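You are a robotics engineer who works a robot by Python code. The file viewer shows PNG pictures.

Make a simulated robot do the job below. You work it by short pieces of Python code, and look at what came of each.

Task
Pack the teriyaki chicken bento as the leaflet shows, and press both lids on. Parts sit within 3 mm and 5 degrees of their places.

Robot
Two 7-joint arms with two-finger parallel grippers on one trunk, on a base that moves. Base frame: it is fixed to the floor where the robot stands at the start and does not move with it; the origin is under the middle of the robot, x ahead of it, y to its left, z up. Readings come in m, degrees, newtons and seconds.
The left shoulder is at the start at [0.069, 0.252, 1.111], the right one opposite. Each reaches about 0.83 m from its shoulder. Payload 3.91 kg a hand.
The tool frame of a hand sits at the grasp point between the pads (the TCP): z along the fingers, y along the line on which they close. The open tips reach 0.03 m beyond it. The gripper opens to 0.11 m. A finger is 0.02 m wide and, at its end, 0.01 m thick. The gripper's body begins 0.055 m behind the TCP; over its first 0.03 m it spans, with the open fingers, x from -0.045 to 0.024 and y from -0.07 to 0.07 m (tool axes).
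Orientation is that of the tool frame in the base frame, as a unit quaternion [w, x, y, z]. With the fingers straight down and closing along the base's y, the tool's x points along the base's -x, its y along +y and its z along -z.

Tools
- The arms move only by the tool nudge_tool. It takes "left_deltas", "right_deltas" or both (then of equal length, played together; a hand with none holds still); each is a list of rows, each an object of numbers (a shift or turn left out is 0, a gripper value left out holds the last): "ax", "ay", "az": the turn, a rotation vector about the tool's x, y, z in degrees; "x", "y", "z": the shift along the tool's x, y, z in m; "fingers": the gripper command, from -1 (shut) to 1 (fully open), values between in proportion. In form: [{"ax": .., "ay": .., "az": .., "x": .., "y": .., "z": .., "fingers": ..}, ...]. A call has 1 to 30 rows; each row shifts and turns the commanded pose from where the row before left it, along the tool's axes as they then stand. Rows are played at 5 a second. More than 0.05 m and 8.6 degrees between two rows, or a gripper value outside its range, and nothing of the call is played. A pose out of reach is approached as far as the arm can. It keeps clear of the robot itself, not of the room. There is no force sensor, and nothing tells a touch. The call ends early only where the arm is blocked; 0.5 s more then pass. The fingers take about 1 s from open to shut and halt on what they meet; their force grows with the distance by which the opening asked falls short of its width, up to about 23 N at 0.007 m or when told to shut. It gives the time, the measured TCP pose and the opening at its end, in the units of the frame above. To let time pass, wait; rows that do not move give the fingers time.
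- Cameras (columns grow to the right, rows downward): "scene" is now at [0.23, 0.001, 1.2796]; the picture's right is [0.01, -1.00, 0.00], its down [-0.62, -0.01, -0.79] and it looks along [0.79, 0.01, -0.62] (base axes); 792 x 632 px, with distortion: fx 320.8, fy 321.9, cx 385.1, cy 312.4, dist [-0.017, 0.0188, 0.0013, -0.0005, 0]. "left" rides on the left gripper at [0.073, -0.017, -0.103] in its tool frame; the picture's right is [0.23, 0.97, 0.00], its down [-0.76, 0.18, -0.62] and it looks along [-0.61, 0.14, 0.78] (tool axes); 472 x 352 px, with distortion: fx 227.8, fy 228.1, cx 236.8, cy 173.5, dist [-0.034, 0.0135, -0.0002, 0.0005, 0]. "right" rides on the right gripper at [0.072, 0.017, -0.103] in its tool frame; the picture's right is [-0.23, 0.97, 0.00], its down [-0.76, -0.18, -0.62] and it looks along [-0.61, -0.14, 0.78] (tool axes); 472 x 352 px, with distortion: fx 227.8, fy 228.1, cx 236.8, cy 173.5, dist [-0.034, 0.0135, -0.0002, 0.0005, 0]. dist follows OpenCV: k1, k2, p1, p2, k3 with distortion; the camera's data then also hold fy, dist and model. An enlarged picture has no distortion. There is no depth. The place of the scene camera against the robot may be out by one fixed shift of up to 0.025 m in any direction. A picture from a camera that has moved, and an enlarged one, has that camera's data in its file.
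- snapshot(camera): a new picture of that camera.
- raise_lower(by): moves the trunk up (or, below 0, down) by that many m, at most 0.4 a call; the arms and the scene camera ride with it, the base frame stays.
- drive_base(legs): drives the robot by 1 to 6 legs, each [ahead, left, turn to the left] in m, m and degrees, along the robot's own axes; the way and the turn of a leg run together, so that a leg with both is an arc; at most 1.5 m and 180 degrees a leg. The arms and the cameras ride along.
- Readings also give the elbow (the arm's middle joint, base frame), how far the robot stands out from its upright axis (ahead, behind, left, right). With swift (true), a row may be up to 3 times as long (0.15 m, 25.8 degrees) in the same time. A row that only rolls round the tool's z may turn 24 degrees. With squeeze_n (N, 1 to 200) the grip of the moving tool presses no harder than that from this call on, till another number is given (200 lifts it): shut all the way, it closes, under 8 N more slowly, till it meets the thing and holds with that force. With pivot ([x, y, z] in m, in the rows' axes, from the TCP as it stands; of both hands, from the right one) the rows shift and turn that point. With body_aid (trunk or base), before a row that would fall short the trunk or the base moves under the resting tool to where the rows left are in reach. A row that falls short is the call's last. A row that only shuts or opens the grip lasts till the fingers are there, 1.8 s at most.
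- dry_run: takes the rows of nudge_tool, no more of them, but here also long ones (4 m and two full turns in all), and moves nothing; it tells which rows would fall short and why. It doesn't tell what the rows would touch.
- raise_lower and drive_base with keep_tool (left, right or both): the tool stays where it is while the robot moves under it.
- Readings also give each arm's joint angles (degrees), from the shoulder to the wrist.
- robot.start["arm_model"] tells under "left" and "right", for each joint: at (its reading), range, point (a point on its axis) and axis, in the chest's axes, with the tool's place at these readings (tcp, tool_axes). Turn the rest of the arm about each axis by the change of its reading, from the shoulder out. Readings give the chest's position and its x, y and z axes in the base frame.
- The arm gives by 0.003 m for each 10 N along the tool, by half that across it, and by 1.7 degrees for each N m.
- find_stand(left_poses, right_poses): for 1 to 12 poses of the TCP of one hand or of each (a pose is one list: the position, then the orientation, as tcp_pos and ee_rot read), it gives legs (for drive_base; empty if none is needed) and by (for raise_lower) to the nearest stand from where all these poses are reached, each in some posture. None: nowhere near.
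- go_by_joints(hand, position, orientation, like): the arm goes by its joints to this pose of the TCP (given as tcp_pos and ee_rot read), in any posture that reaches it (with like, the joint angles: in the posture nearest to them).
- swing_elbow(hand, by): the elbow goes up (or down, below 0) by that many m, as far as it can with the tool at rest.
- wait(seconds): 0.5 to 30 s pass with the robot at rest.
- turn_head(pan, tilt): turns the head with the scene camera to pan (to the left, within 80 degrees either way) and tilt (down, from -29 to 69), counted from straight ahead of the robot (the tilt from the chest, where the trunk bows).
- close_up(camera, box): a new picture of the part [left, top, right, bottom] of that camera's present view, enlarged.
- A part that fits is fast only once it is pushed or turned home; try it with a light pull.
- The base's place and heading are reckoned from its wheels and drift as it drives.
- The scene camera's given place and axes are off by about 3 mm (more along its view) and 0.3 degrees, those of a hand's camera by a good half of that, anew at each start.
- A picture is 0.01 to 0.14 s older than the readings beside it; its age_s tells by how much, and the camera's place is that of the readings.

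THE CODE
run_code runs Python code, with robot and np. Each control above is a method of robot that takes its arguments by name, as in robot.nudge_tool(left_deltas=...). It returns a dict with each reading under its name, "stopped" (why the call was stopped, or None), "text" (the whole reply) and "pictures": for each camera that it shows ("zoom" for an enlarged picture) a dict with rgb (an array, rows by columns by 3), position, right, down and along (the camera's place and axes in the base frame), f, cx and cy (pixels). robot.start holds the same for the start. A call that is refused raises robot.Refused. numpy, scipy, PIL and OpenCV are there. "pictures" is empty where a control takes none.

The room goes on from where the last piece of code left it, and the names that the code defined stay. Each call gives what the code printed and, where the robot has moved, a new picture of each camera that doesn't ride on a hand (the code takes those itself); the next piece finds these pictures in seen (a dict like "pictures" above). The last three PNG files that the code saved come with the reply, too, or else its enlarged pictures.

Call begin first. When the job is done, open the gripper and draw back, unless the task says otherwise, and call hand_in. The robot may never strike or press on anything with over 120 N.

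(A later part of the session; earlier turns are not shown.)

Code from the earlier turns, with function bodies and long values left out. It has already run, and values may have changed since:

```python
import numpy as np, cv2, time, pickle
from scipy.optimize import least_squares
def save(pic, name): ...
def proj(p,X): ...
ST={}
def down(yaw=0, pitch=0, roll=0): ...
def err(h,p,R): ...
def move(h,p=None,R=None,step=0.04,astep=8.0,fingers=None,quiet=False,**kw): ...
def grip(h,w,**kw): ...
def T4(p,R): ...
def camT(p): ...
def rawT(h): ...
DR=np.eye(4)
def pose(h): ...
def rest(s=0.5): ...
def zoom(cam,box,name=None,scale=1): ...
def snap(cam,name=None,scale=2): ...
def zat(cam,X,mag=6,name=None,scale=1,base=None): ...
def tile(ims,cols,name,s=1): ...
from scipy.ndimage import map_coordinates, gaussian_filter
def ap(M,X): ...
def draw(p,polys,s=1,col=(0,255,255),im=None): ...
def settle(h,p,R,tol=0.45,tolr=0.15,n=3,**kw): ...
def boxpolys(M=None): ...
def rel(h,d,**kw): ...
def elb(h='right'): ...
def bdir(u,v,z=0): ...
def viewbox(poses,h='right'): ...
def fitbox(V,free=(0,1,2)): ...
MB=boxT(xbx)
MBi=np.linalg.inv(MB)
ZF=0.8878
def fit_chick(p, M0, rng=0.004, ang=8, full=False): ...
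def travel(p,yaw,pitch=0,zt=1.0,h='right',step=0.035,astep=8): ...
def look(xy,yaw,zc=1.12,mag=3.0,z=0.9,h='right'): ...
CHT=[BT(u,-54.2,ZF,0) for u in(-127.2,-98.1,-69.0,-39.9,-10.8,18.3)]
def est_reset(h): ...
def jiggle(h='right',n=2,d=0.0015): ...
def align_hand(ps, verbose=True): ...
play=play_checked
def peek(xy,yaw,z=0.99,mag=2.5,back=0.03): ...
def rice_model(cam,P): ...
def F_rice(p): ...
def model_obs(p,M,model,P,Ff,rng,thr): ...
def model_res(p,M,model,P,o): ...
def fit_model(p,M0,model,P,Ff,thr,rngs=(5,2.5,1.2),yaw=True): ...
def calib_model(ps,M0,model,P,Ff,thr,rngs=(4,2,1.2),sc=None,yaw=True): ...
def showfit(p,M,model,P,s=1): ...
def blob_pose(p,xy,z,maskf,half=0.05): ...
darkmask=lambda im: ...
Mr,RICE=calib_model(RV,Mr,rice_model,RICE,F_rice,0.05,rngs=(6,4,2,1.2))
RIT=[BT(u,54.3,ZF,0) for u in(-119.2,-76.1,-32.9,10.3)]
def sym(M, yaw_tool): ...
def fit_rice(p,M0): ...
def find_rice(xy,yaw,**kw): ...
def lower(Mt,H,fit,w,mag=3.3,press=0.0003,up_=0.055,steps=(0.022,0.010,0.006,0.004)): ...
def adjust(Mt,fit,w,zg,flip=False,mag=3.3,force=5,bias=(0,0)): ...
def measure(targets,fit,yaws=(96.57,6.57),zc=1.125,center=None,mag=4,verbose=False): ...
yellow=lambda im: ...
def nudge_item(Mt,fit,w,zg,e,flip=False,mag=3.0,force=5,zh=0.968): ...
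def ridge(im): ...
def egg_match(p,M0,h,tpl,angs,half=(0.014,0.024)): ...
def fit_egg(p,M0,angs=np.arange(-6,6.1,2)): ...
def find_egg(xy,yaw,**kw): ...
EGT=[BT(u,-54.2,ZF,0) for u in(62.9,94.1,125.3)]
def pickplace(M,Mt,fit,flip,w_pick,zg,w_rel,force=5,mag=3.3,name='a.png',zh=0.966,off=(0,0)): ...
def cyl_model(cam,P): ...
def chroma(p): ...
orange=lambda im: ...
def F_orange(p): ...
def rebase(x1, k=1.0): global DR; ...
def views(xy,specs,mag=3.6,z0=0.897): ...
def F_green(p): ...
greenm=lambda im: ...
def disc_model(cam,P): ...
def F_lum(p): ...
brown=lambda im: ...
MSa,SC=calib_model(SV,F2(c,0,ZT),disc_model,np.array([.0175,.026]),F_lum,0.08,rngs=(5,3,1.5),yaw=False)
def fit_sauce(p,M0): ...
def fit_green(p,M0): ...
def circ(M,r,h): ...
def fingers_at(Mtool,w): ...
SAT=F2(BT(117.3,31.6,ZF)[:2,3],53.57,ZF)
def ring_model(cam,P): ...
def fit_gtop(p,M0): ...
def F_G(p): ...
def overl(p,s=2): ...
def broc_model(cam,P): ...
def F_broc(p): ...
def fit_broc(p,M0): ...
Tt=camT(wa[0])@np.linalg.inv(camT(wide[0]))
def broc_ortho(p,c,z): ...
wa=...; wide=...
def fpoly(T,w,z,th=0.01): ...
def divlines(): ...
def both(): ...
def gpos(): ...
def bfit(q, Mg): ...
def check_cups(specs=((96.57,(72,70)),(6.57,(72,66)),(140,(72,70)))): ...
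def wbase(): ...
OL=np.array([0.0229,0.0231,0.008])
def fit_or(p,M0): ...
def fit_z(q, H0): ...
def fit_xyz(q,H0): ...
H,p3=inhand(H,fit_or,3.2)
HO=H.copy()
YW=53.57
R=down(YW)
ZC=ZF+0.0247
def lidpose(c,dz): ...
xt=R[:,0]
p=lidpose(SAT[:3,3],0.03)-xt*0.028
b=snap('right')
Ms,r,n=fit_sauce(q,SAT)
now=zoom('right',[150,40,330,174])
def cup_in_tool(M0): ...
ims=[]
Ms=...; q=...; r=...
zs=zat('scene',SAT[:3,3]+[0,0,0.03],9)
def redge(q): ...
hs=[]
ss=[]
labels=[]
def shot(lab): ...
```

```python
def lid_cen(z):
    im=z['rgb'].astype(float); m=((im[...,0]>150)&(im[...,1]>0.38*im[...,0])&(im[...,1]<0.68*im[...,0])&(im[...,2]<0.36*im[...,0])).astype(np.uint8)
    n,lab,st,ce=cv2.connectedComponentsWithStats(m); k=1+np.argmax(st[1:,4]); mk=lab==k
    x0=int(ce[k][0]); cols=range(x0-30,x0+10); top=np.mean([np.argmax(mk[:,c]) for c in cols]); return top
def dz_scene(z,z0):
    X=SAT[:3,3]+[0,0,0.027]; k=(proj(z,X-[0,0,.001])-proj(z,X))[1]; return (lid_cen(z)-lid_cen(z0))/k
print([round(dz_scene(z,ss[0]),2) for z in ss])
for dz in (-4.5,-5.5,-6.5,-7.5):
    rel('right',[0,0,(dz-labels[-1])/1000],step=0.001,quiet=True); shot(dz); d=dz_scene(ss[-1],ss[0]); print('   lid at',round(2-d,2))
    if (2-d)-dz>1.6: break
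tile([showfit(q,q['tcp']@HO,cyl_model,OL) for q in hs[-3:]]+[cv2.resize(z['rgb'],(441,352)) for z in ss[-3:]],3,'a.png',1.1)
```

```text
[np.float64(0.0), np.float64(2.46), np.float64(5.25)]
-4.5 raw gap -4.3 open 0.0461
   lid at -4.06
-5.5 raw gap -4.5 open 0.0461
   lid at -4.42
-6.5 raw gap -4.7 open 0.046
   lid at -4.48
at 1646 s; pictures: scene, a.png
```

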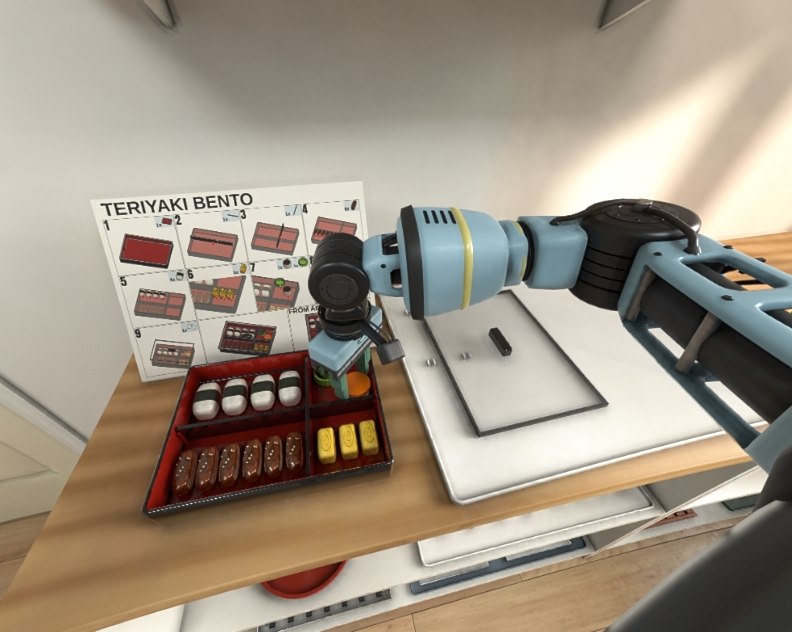

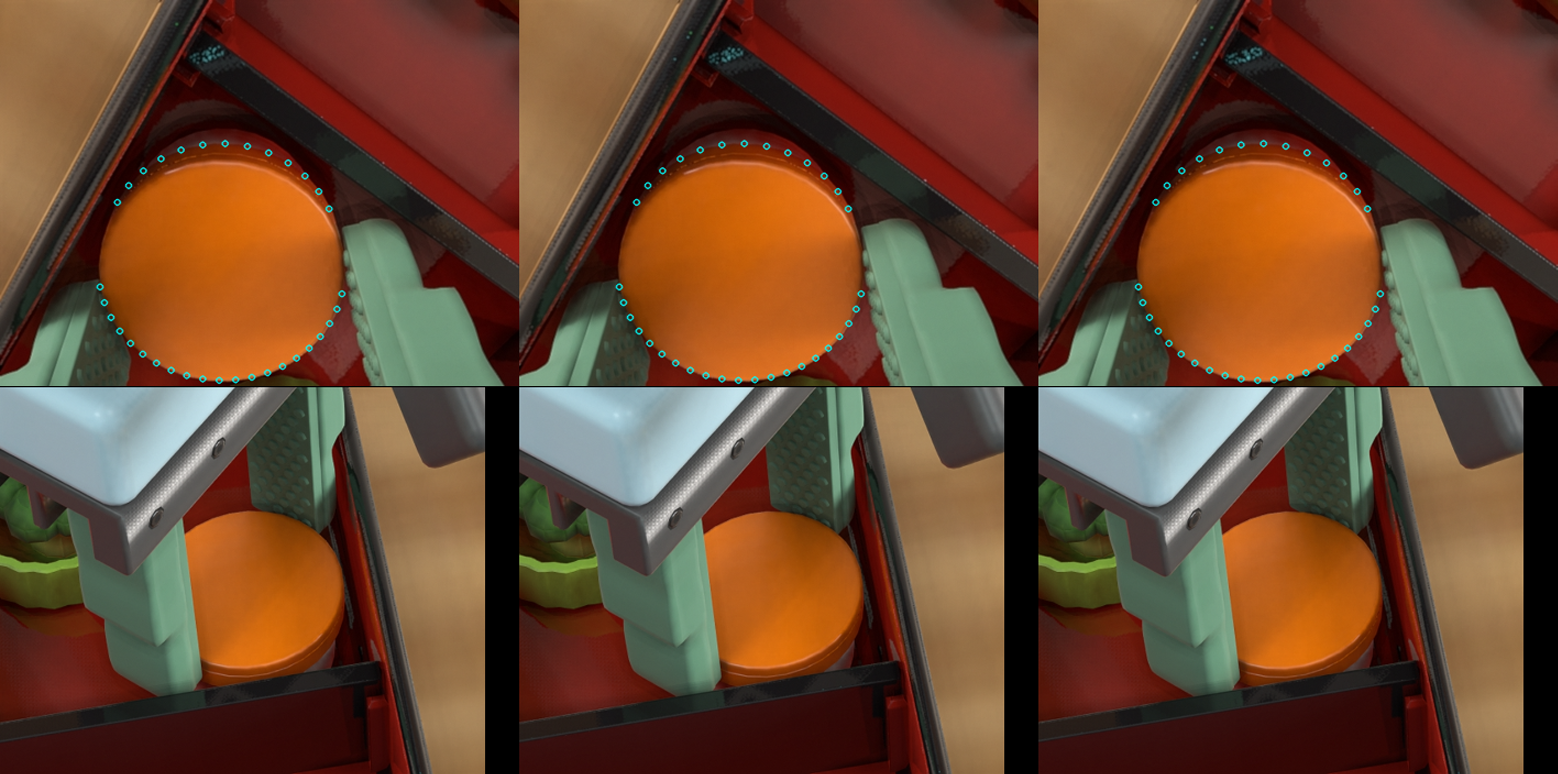

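```python
grip('right',0.0,squeeze_n=16); rest(0.6); print(ST['right_opening'])
for dz in (-8,-9.5,-11):
    rel('right',[0,0,(dz-labels[-1])/1000],step=0.001,quiet=True); shot(dz); d=dz_scene(ss[-1],ss[0]); print('   lid at',round(2-d,2))
tile([showfit(q,q['tcp']@HO,cyl_model,OL) for q in hs[-3:]]+[cv2.resize(z['rgb'],(441,352)) for z in ss[-3:]],3,'a.png',1.1)
```

```text
0.0457
  (pose jump 3.4 mm)
-8 raw gap -5.3 open 0.0457
   lid at -4.74
-9.5 raw gap -5.3 open 0.0457
   lid at -4.7
-11 raw gap -5.4 open 0.0457
   lid at -4.92
at 1651 s; pictures: scene, a.png
```

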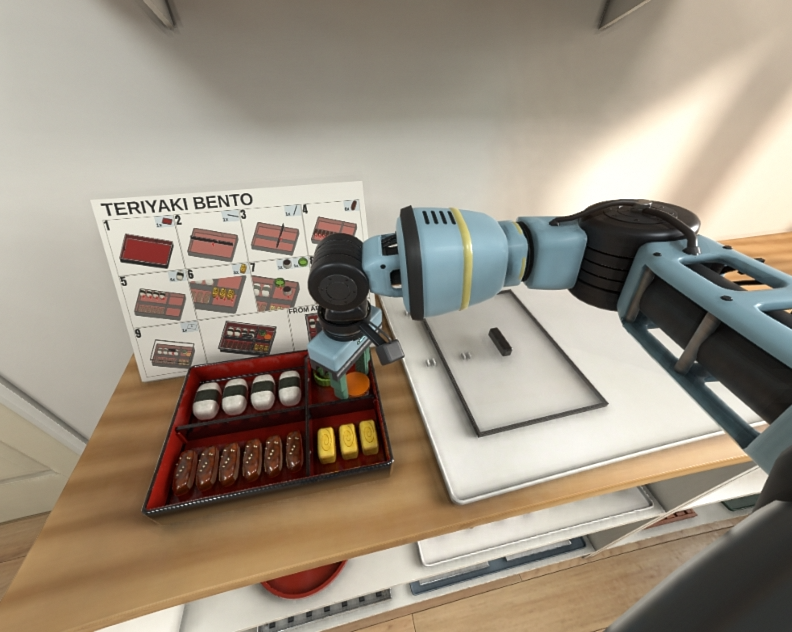

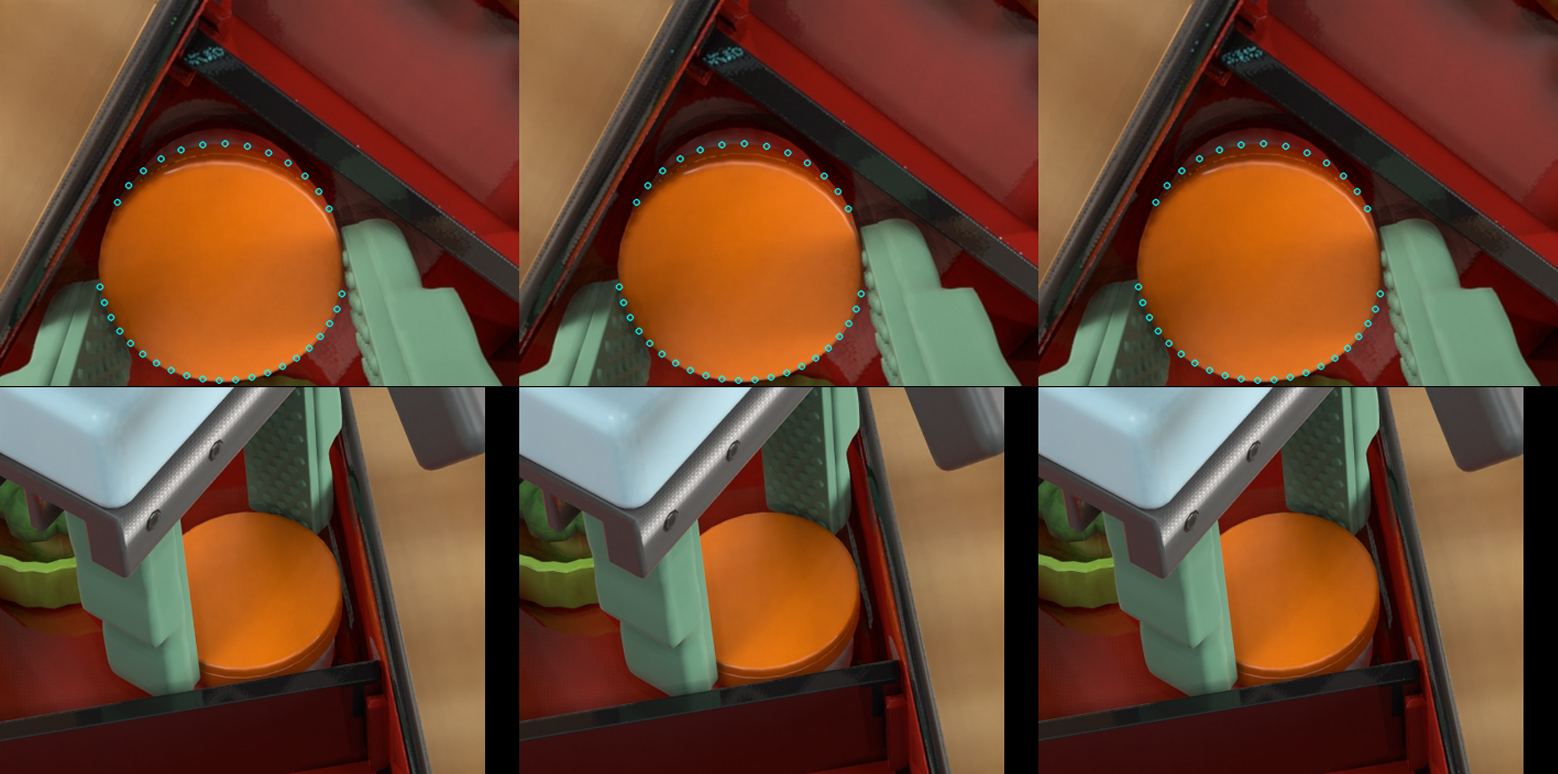

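```python
i0=len(hs)-1
def step_to(dz,n=None):
    d=(dz-labels[-1])/1000; k=n or max(1,int(abs(d)/0.001+0.5)); play('right',[dict(z=-d/k)]*k); shot(dz); print('   lid at',round(2-dz_scene(ss[-1],ss[0]),2))
for dz in (-9,-7,-5,-3,-1):
    step_to(dz)
    if 2-dz_scene(ss[-1],ss[0])>-2: break
tile([showfit(q,q['tcp']@HO,cyl_model,OL) for q in (hs[i0],hs[-2],hs[-1])]+[cv2.resize(z['rgb'],(441,352)) for z in (ss[i0],ss[-2],ss[-1])],3,'a.png',1.1)
```

```text
-9 raw gap -5.4 open 0.0457
   lid at -4.44
-7 raw gap -5.2 open 0.0457
   lid at -4.6
-5 raw gap -4.9 open 0.0457
   lid at -4.46
-3 raw gap -2.9 open 0.0457
   lid at -2.6
-1 raw gap 0.0 open 0.0457
   lid at 0.07
at 1656 s; pictures: scene, a.png
```

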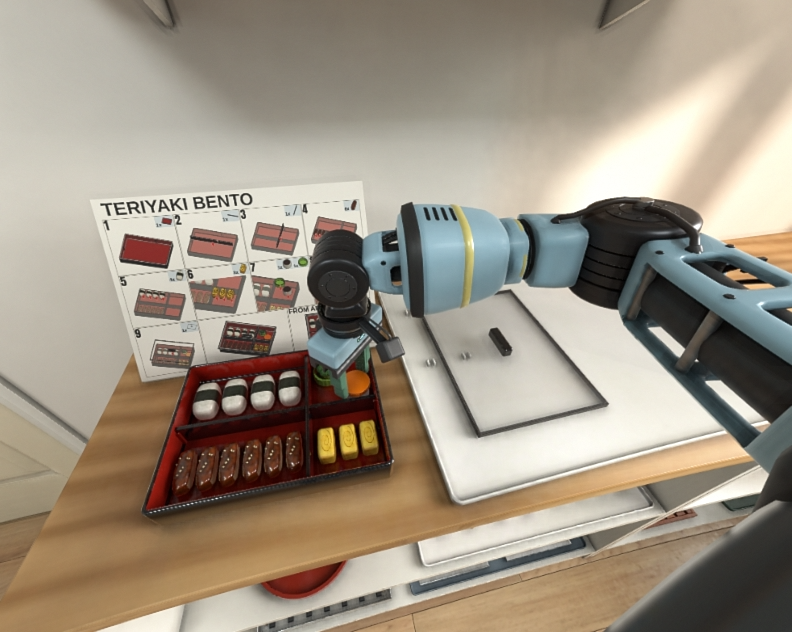

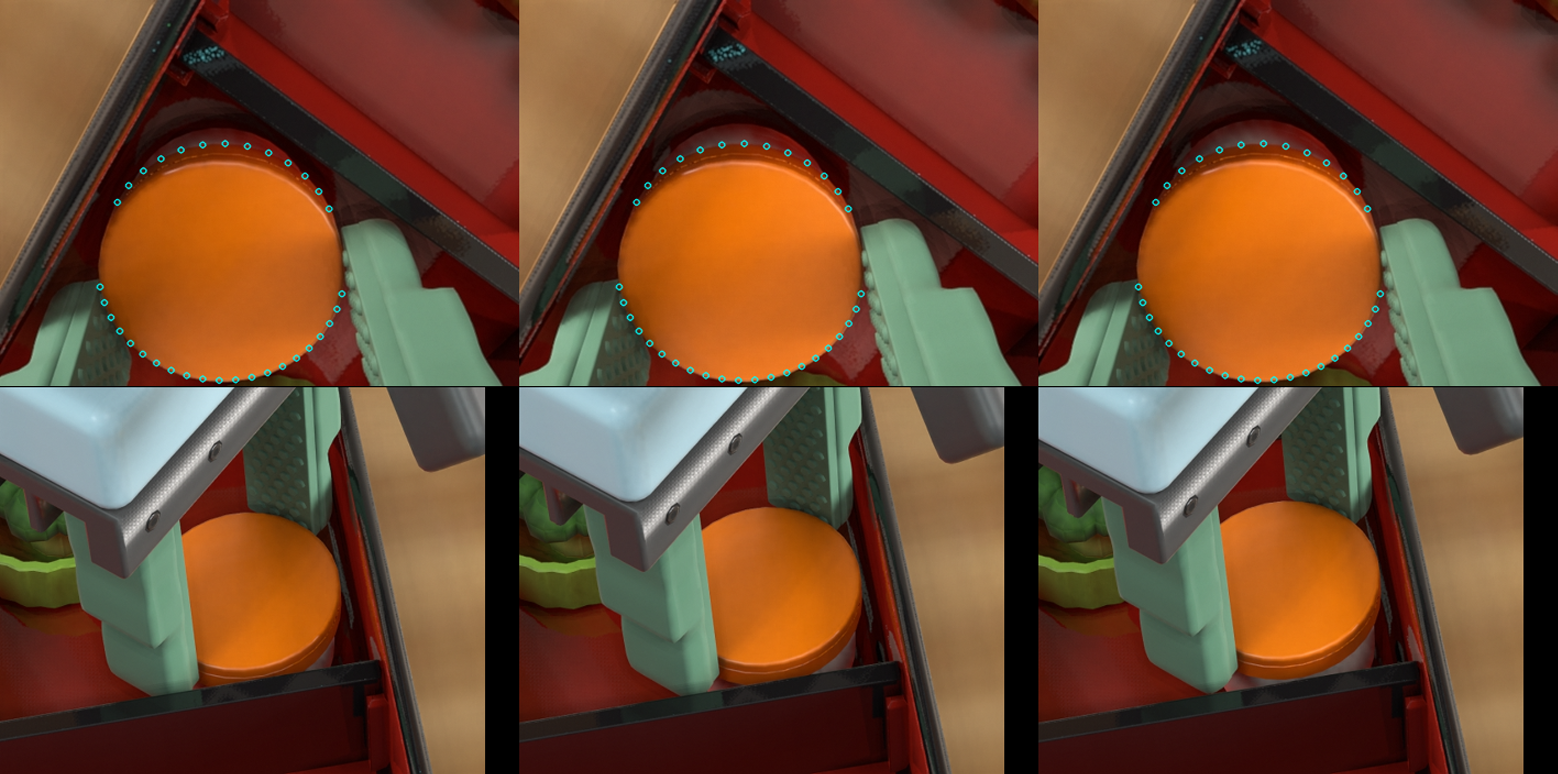

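```python
grip('right',0.0,squeeze_n=200); rest(0.6); print(ST['right_opening'])
def cupbase(q):
    # row of the cup's base edge above the lid in the hand picture (bigger = cup nearer the lid)
    im=q['rgb'].astype(float); prof=gaussian_filter(im[95:132,195:215,0].mean(1),1); g=np.diff(prof); return 95+np.argmax(g[:28])
print([cupbase(q) for q in hs])
for dz in (-4.5,-8,-11,-13,-15):
    step_to(dz)
rest(1.0); i0=len(hs)-1
for dz in (-9,-5,-3,-1.5): step_to(dz)
print([cupbase(q) for q in hs[i0:]])
tile([showfit(q,q['tcp']@HO,cyl_model,OL) for q in (hs[i0],hs[-2],hs[-1])]+[cv2.resize(z['rgb'],(441,352)) for z in (ss[i0],ss[-2],ss[-1])],3,'a.png',1.1)
```

```text
0.0454
[np.int64(109), np.int64(112), np.int64(115), np.int64(116), np.int64(116), np.int64(117), np.int64(116), np.int64(116), np.int64(116), np.int64(115), np.int64(115), np.int64(114), np.int64(112), np.int64(108)]
-4.5 raw gap -4.3 open 0.0454
   lid at -4.32
-8 raw gap -4.7 open 0.0454
   lid at -4.59
  (pose jump 5.8 mm)
-11 raw gap -4.8 open 0.0454
   lid at -4.42
-13 raw gap -4.9 open 0.0452
   lid at -4.28
-15 raw gap -5.1 open 0.0455
   lid at -4.45
-9 raw gap -4.7 open 0.0455
   lid at -4.62
  (pose jump 9.4 mm)
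-5 raw gap -6.1 open 0.0455
   lid at -3.57
-3 raw gap -1.6 open 0.0455
   lid at -0.56
-1.5 raw gap -0.8 open 0.0455
   lid at 1.48
[np.int64(117), np.int64(119), np.int64(121), np.int64(121), np.int64(121)]
at 1671 s; pictures: scene, a.png
```

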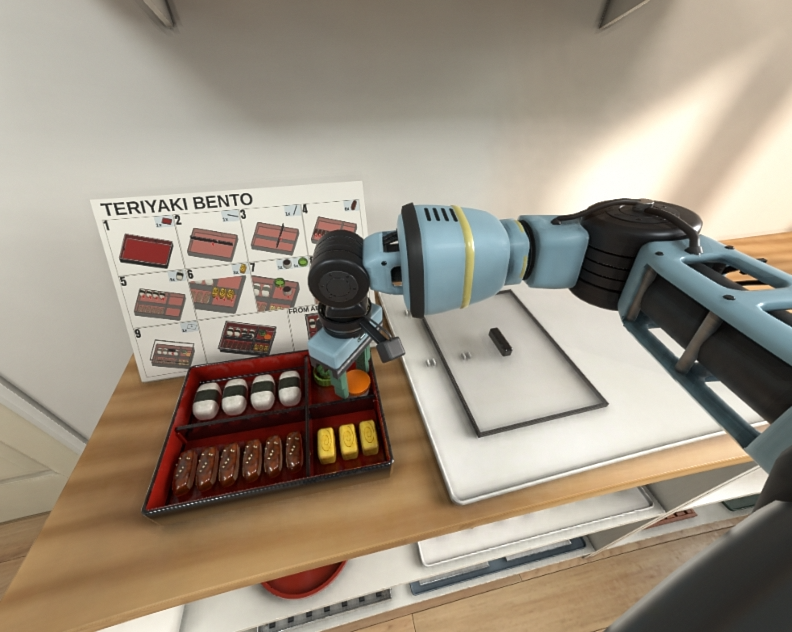

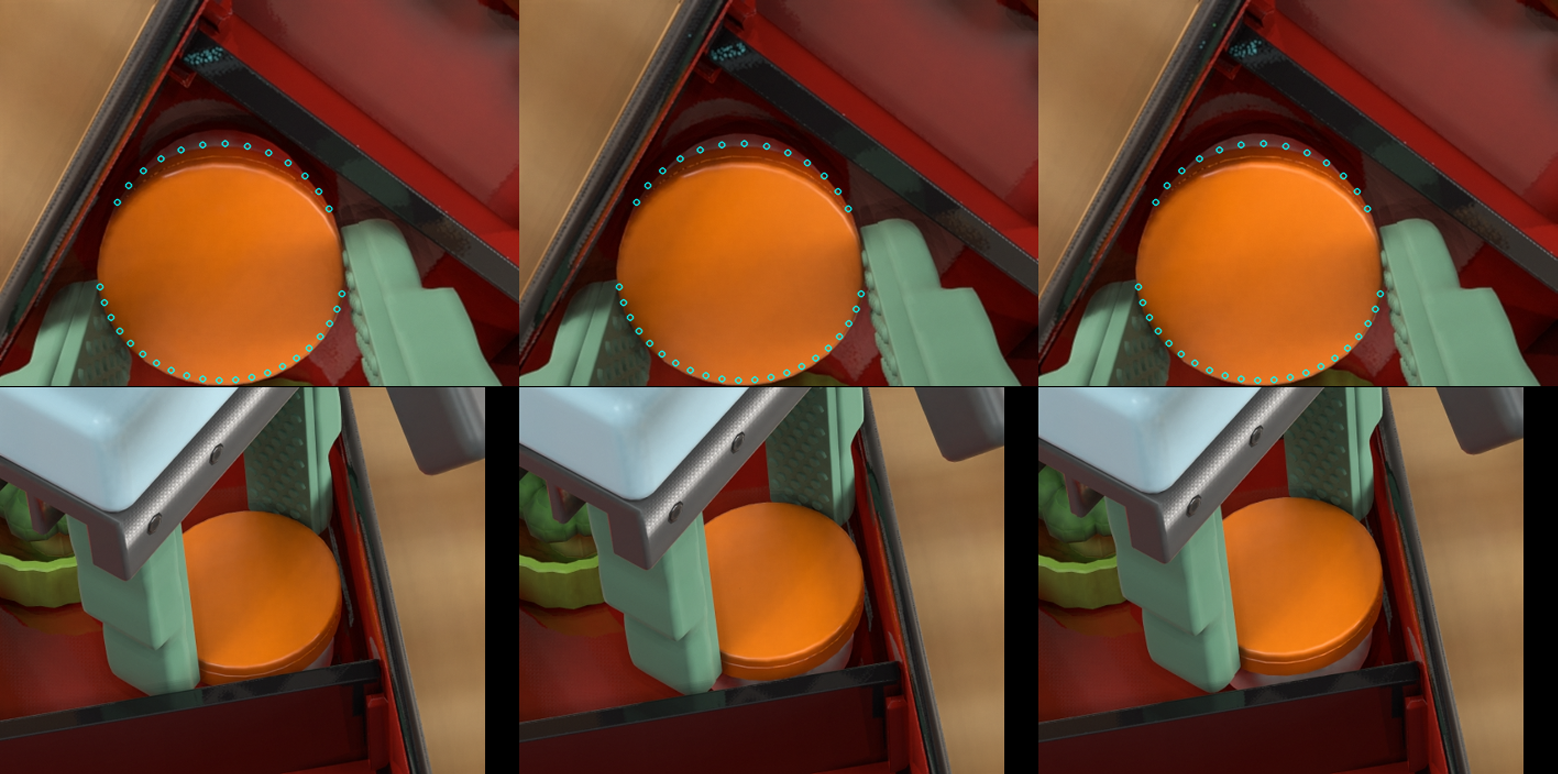

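```python
est_reset('right')
for k in range(3): jiggle(n=1); snap('right')
def F_or2(p): return -gaussian_filter(np.log(p['rgb'][...,1].astype(float)+20),0.8)
def top_model(cam,P):
    r,h=P; az=np.arctan2(cam[1],cam[0])
    return [np.array(x,float) for x in zip(*[((r*np.cos(a),r*np.sin(a),h),(-np.sin(a),np.cos(a),0),(np.cos(a),np.sin(a),0)) for a in az+np.radians(np.linspace(80,280,31))])]
def xyz_fit(q,M,model,P,Ff,thr,rngs=(2,1.2)):
    y=np.zeros(3)
    for rng in rngs:
        o=model_obs(q,M@T4(y,np.eye(3)),model,P,Ff,rng,thr)
        s=least_squares(lambda y:model_res(q,M@T4(y,np.eye(3)),model,P,o),y,loss='soft_l1',f_scale=.25,x_scale=[.001]*3); y=s.x
    return y,np.percentile(abs(s.fun),70),len(o[0])
b=snap('right'); q=zoom('right',[165,45,325,179-15])
for qq in (hs[0],hs[-1],q):
    y,r,n=xyz_fit(qq,qq['tcp']@HO,cyl_model,OL,F_or2,0.04); print(np.round(y*1000,2),r,n)
wide=[zoom('right',[0,0,236,176]),zoom('right',[236,0,472,176])]; wa,n=align_hand(wide)
Tt=camT(wa[0])@np.linalg.inv(camT(wide[0])); Ml=b['tcp']@HO
print('lid by readings',np.round(ap(MBi,Ml[:3,3])*1000,1),'aligned',np.round(ap(MBi,ap(Tt,Ml[:3,3]))*1000,1),n,'tool tilt',np.round(err('right',pose('right')[0],down(YW))[1],2))
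save(draw(zat('right',SAT[:3,3]+[0,0,0.03],2.2),divlines()+boxpolys(),2),'a.png')
```

```text
[ 2.43 -0.26 -2.87] 0.20605441124553758 25
[-0.55  0.26  2.23] 0.2440331310728739 25
[-0.66  0.32  2.38] 0.261562521456356 26
Traceback (most recent call last):
  File "code173", line 16, in <module>
    wide=[zoom('right',[0,0,236,176]),zoom('right',[236,0,472,176])]; wa,n=align_hand(wide)
                                                                           ~~~~~~~~~~^^^^^^
  File "code32", line 46, in box_res
    return np.concatenate([((proj(p,ap(M,E[k][0][0][idx]))-pts)*nn).sum(1)/pm for p,k,idx,pts,nn,pm in obs])
           ~~~~~~~~~~~~~~^^^^^^^^^^^^^^^^^^^^^^^^^^^^^^^^^^^^^^^^^^^^^^^^^^^^^^^^^^^^^^^^^^^^^^^^^^^^^^^^^^^
ValueError: need at least one array to concatenate
at 1674 s; pictures: scene, 3907_zoom.png, 3908_zoom.png, 3909_zoom.png
```

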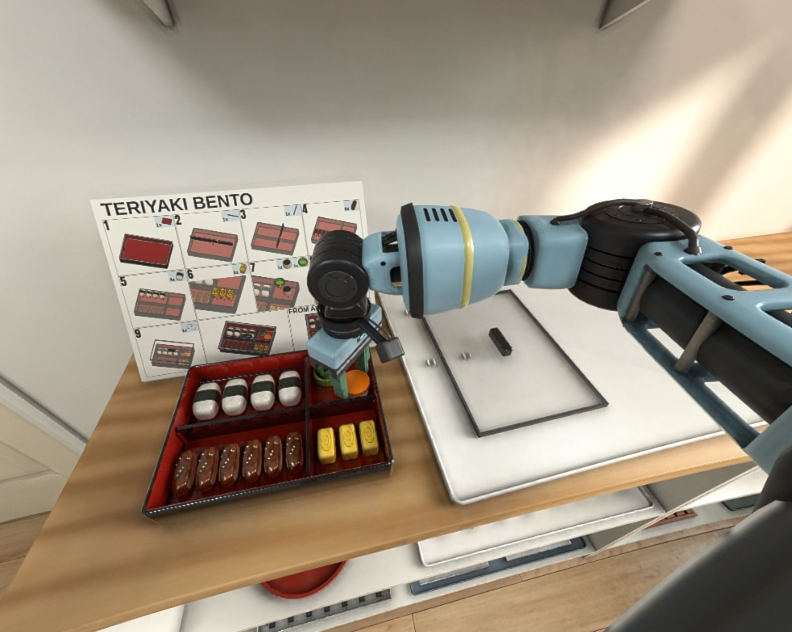

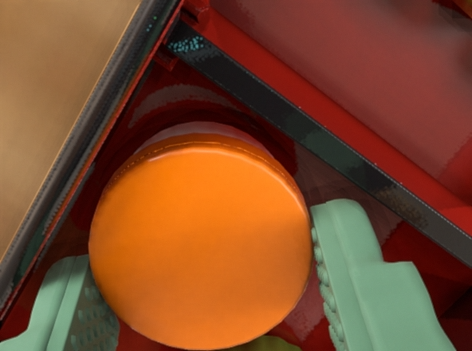

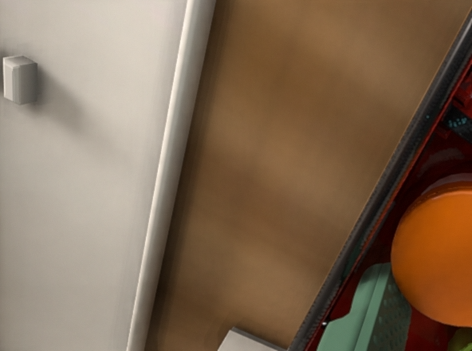

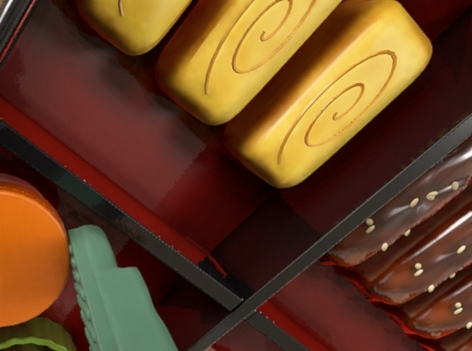

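```python
grip('right',0.0,squeeze_n=7); rest(0.5)
for k in range(3): snap('right')
Ml=T4(*[pose('right')[0],pose('right')[1]])@HO; e=ap(MBi,Ml[:3,3])*1000; print(e,(Ml[2,3]-ZC)*1000)
d=bdir(117.0-e[0],31.6-e[1]); print(d); 
if np.linalg.norm(d)<0.0015: rel('right',d,quiet=True)
for dz in (-4,-5.5,-6.3): step_to(dz)
print([cupbase(q) for q in hs[-3:]])
za=ss[-1]
grip('right',0.051); rest(); print(ST['right_opening']); zb=zat('scene',SAT[:3,3]+[0,0,0.028],11)
rel('right',-xt*0.003+[0,0,0.001],step=0.0015,quiet=True); rel('right',[0,0,0.05],step=0.006,quiet=True); rest(); zc=zat('scene',SAT[:3,3]+[0,0,0.028],11)
tile([za,zb,zc],3,'a.png',0.66)
```

```text
[117.027   31.7895 911.581 ] -0.9189690887618784
[-0.0002  0.      0.    ]
-4 raw gap -3.2 open 0.046
   lid at -1.65
-5.5 raw gap -3.6 open 0.046
   lid at -3.0
-6.3 raw gap -5.4 open 0.046
   lid at -3.77
[np.int64(121), np.int64(121), np.int64(121)]
0.0509
at 1683 s; pictures: scene, a.png
```

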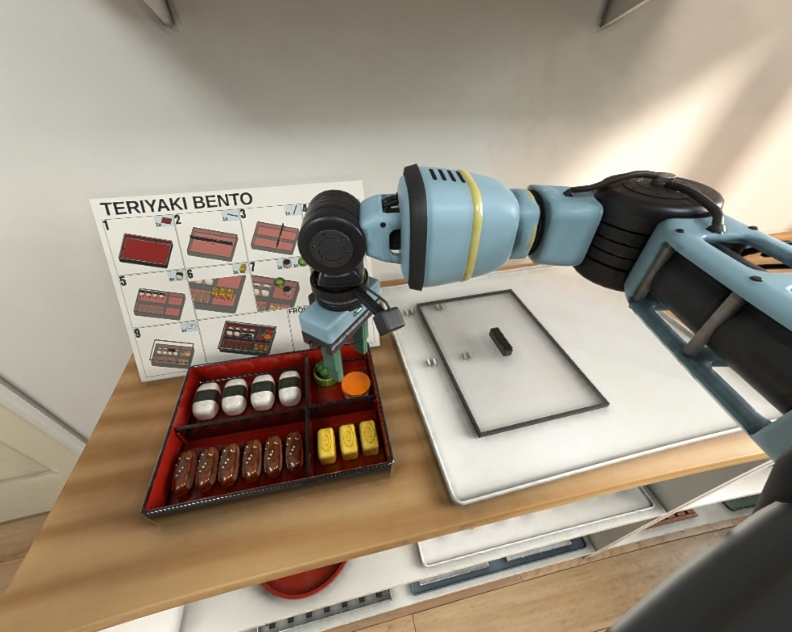

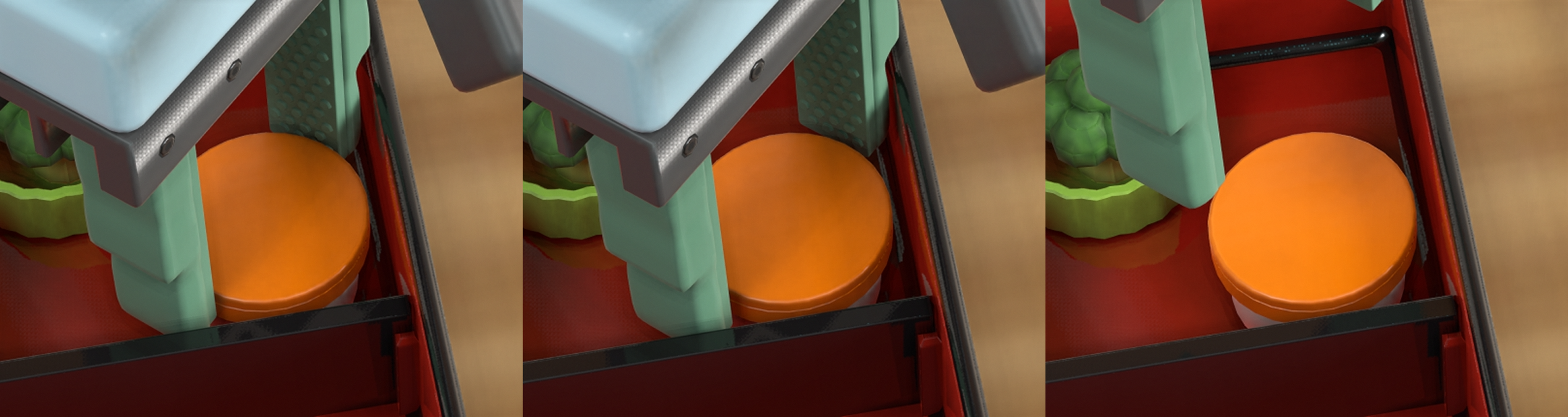

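```python
grip('right',0.10); rel('right',[0,0,0.04],quiet=True)
travel(ap(MB,[0.07,0.0,0])[:2].tolist()+[1.04],10,zt=1.03)
VB=viewbox([(70,20,1.04,10),(80,10,1.04,60),(20,0,1.05,90),(-30,10,1.05,10),(-30,-20,1.05,-40)])
x1=fitbox(VB); rebase(x1,0.8)
def fit_sauce_lid(p,M0): return fit_model(p,M0,ring_model,np.array([0.0231,0.0247+0.002]),F_or2,0.04,rngs=(3,1.8,1.2),yaw=False)
_fs=fit_sauce; fit_sauce=fit_sauce_lid
EC=check_cups(((96.57,(95,52)),(6.57,(95,50)),(140,(95,52)))); fit_sauce=_fs
p=zat('right',SAT[:3,3]+[0,0,0.02],4); M,r,n=fit_sauce_lid(p,SAT); print(r,n); save(showfit(p,M,ring_model,np.array([0.0231,0.0267]),1.3),'b.png')
```

```text
box [0.5869 0.2699 6.6409 0.1454 0.1052 0.927  0.1423 0.1018 0.8876 0.888 ] 1093 0.4 shift uv [-0.06 -0.39] 0.071
96.57 [-0.  -0.6 -0.9 -0.7  0.5  0.2  1.8] 0.39 39
6.57 [ 0.1  0.5 -0.5  0.5  0.7  1.5  1.6] 0.42 39
140 [ 0.3  0.3 -0.7  0.2  0.7  1.1  1.2] 0.54 38
mean [ 0.1  0.1 -0.7 -0.   0.7  0.9  1.6]
0.49559123021931234 80
at 1715 s; pictures: scene, a.png, b.png
```

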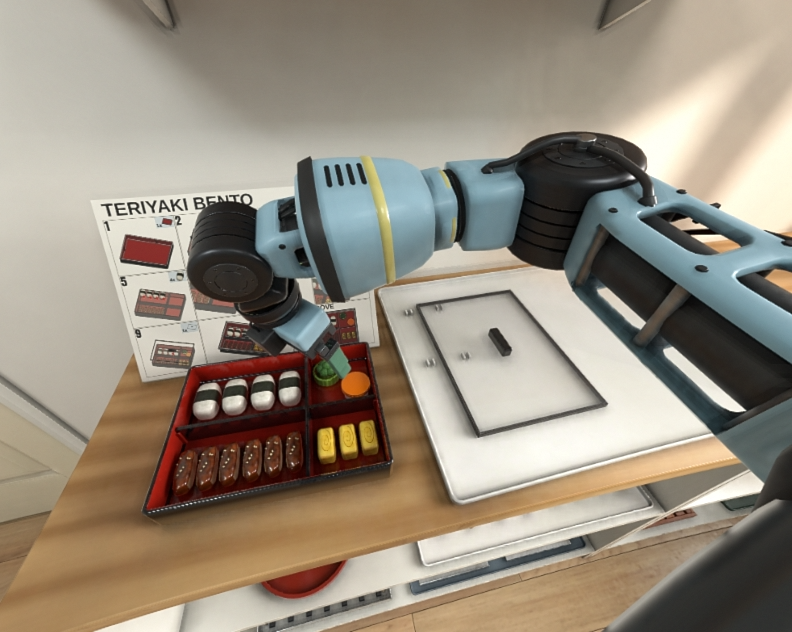

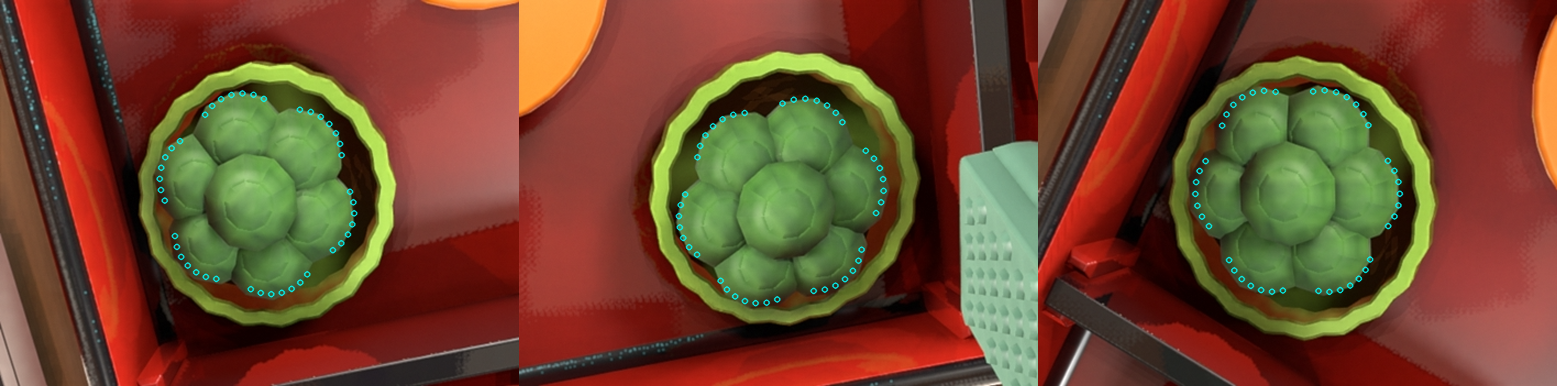

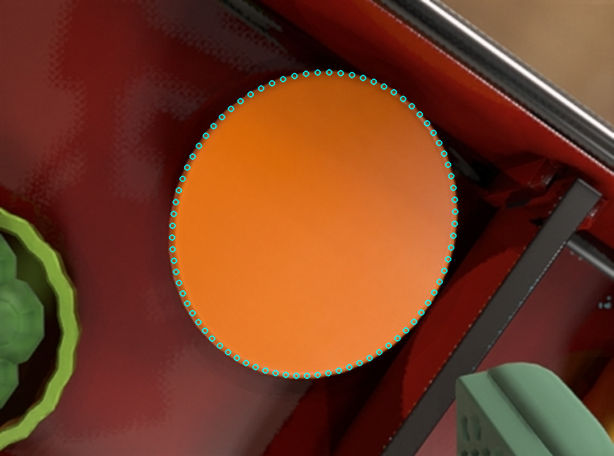

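```python
print('egg'); Ee,pe=measure(EGT,fit_egg,yaws=(96.57,6.57))
print('rice'); Er,pr=measure(RIT,fit_rice,yaws=(96.57,6.57),mag=3.5)
print('chick'); Ec1,pc=measure(CHT[:3],fit_chick,yaws=(96.57,6.57)); Ec2,pc2=measure(CHT[3:],fit_chick,yaws=(96.57,6.57))
print(np.round(Ee,1),np.round(Er,1),np.round(Ec1+Ec2,1)); tile(pe[:1]+pr[:1]+pc2[:1],3,'a.png',1.1)
```

```text
egg
 yaw 97 edge pts 100 [-0.4  0.1 -0.5] r0.07 | [-0.3  0.   0. ] r0.08 | [-1.4  0.2 -0.5] r0.14
 yaw 7 edge pts 63 [-0.5  0.6 -0.5] r0.11 | [-0.1  0.4  0. ] r0.10 | [-1.2  0.7 -1. ] r0.16
rice
 skip yaw 96.57 travel: right hand would fall short: row 11, 12 (row 11: the arm would meet the robot's bo
 yaw 7 edge pts 115 [-0.7  0.6  0.1] r0.08 | [-0.2  0.7  0.1] r0.07 | [0.7 0.4 0.1] r0.05 | [2.1 0.3 0.3] r0.20
chick
 skip yaw 96.57 travel: right hand would fall short: row 3, 4, 5, 6 (row 3: the arm would meet the robot's
 yaw 7 edge pts 128 [-0.1  0.1 -0.2] r0.10 | [-0.6 -0.2 -0.1] r0.13 | [-1.  -0.5 -0.3] r0.14
 yaw 97 edge pts 76 [-0.5 -0.8  0.2] r0.17 | [-1.2 -0.7 -0. ] r0.15 | [-1.  -0.  -0.1] r0.13
 yaw 7 edge pts 123 [ 0.2 -0.3  0.1] r0.13 | [-0.8 -0.1  0.2] r0.14 | [-0.5  0.5 -0.1] r0.16
[[-0.4  0.4 -0.5]
 [-0.2  0.2  0. ]
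 [-1.3  0.5 -0.8]] [[-0.7  0.6  0.1]
 [-0.2  0.7  0.1]
 [ 0.7  0.4  0.1]
 [ 2.1  0.3  0.3]] [[-0.1  0.1 -0.2]
 [-0.6 -0.2 -0.1]
 [-1.  -0.5 -0.3]
 [-0.2 -0.6  0.1]
 [-1.  -0.4  0.1]
 [-0.8  0.3 -0.1]]
at 1737 s; pictures: scene, a.png
```

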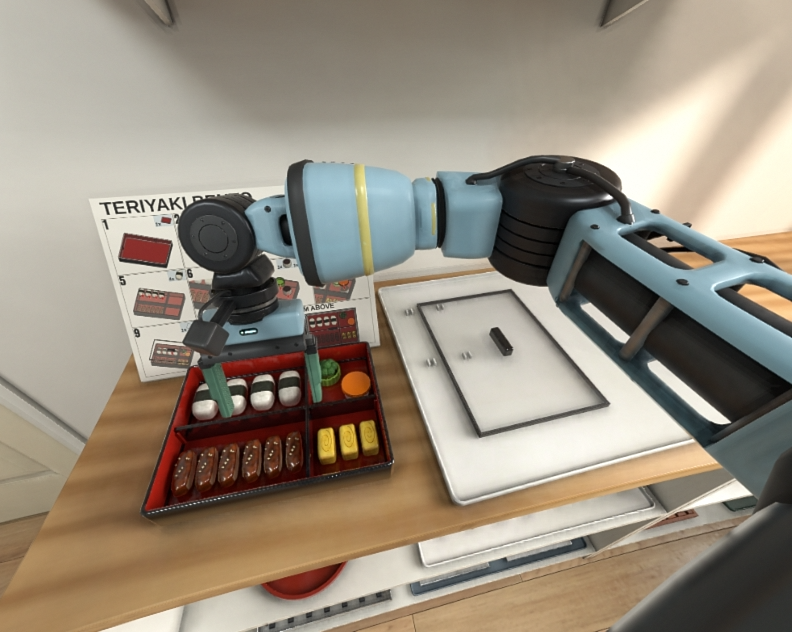

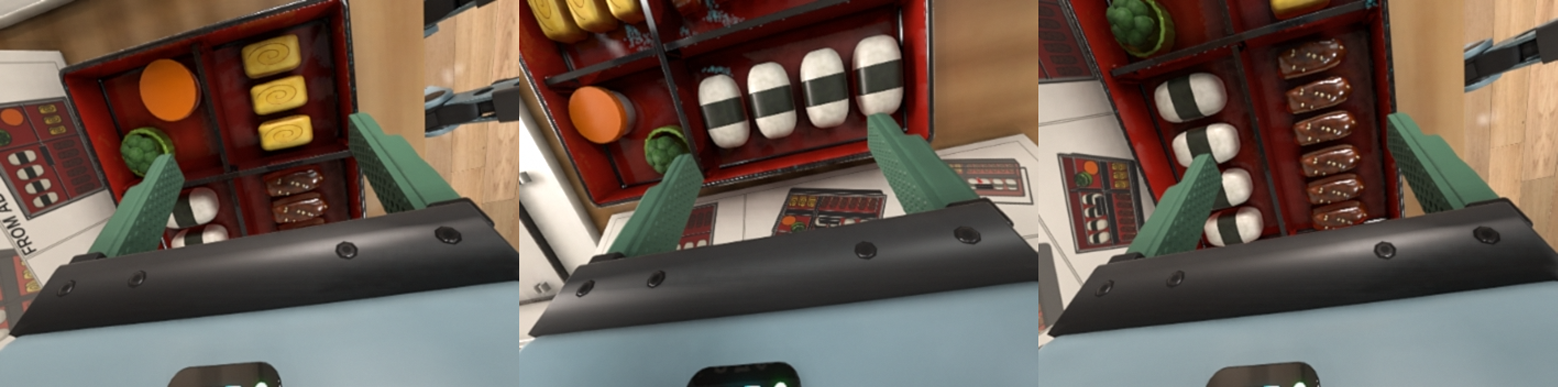

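```python
for i in (3,2,0):
    print(i,np.round(ap(MBi,RIT[i][:3,3])*1000,1)); E,pp=measure([RIT[i]],fit_rice,yaws=(6.57,40,96.57) if i==3 else (6.57,),mag=4)
    if i==3:
        look(RIT[3][:2,3],6.57,1.125); jiggle(n=2); p=zat('right',RIT[3][:3,3]+[0,0,0.015],3); M,r,n=fit_rice(p,RIT[3]); print('readings',np.round((ap(MBi,M[:3,3])-ap(MBi,RIT[3][:3,3]))*1000,1))
        save(draw(p,divlines()+[x[None] for x in ap(RIT[3],rice_model(ap(np.linalg.inv(RIT[3]),p['position']),RICE)[0])],2),'a.png')
```

```text
3 [ 10.3  54.3 887.8]
 yaw 7 edge pts 117 [-0.4  0.3  0.3] r0.05
 yaw 40 edge pts 108 [-0.8  0.3  0.3] r0.06
 yaw 97 edge pts 91 [-0.3 -0.1  0.2] r0.07
readings [-0.5  0.1  0. ]
2 [-32.9  54.3 887.8]
 yaw 7 edge pts 121 [0.4 0.4 0.1] r0.05
0 [-119.2   54.3  887.8]
 skip yaw 6.57 travel: right hand would fall short: row 3, 4, 5, 6 (row 3: the arm is stretched; short by
at 1754 s; pictures: scene, a.png
```

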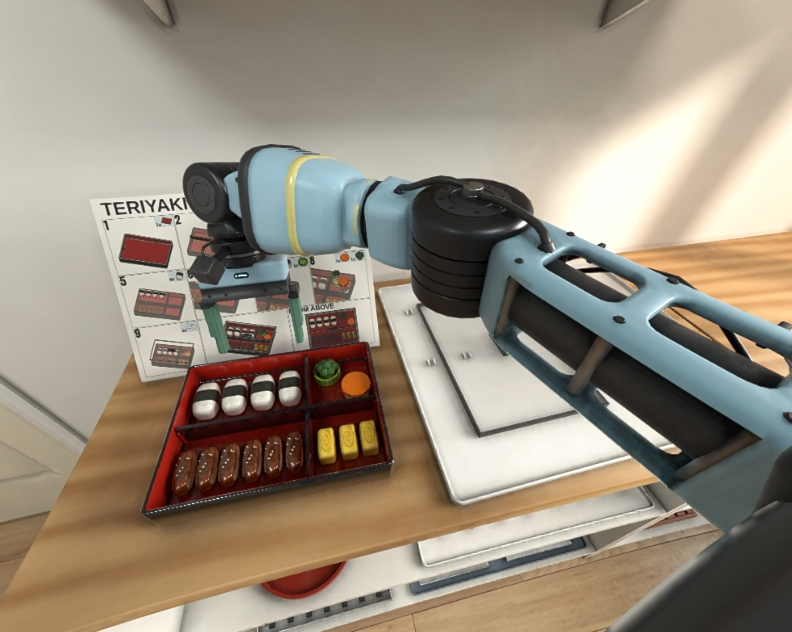

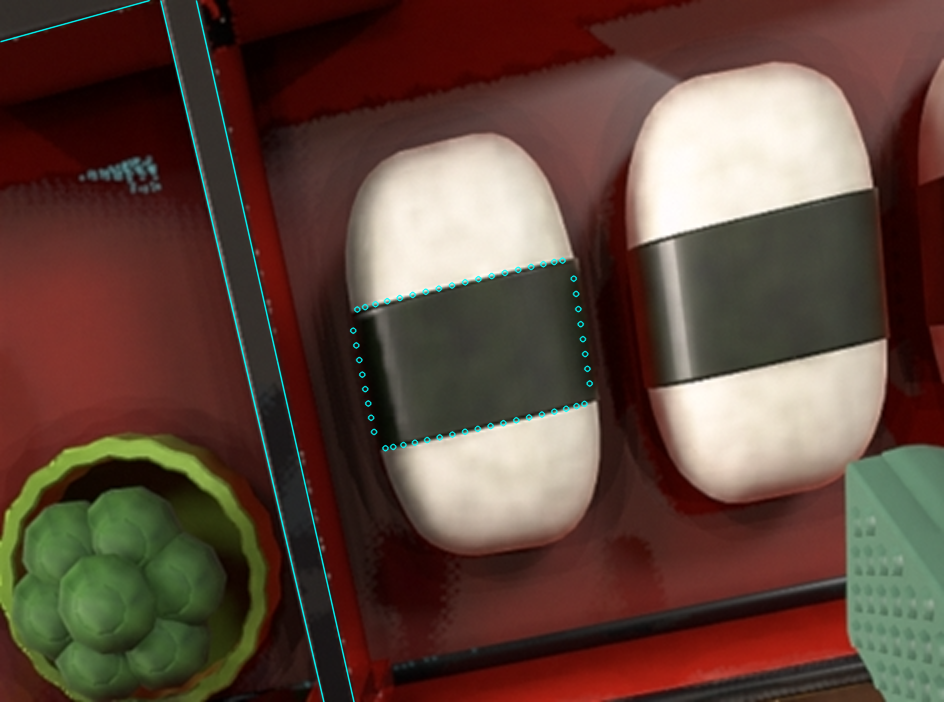

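```python
travel([0.60,0.1,1.03],10,zt=1.02)
HV=[];wides=[]
for yaw,z in ((10,1.03),(55,1.0),(100,1.0),(-35,1.0)):
    peek((0.72,-0.11),yaw,z=z,back=0.02); jiggle(n=1); b=snap('right'); wides.append(b); HV.append(zat('right',[0.72,-0.11,0.905],3,base=b))
elb(); tile(wides+HV,4,'a.png',0.84)
z1=zat('scene',[0.72,-0.11,0.9],3.2,'b.png')
```

```text
elbow [ 0.508 -0.33   1.217] shelf gap 0.303 [119.2, 67.7, -103.8, 95.6, 93.1, -84.8, 82.7]
at 1771 s; pictures: scene, a.png, b.png
```

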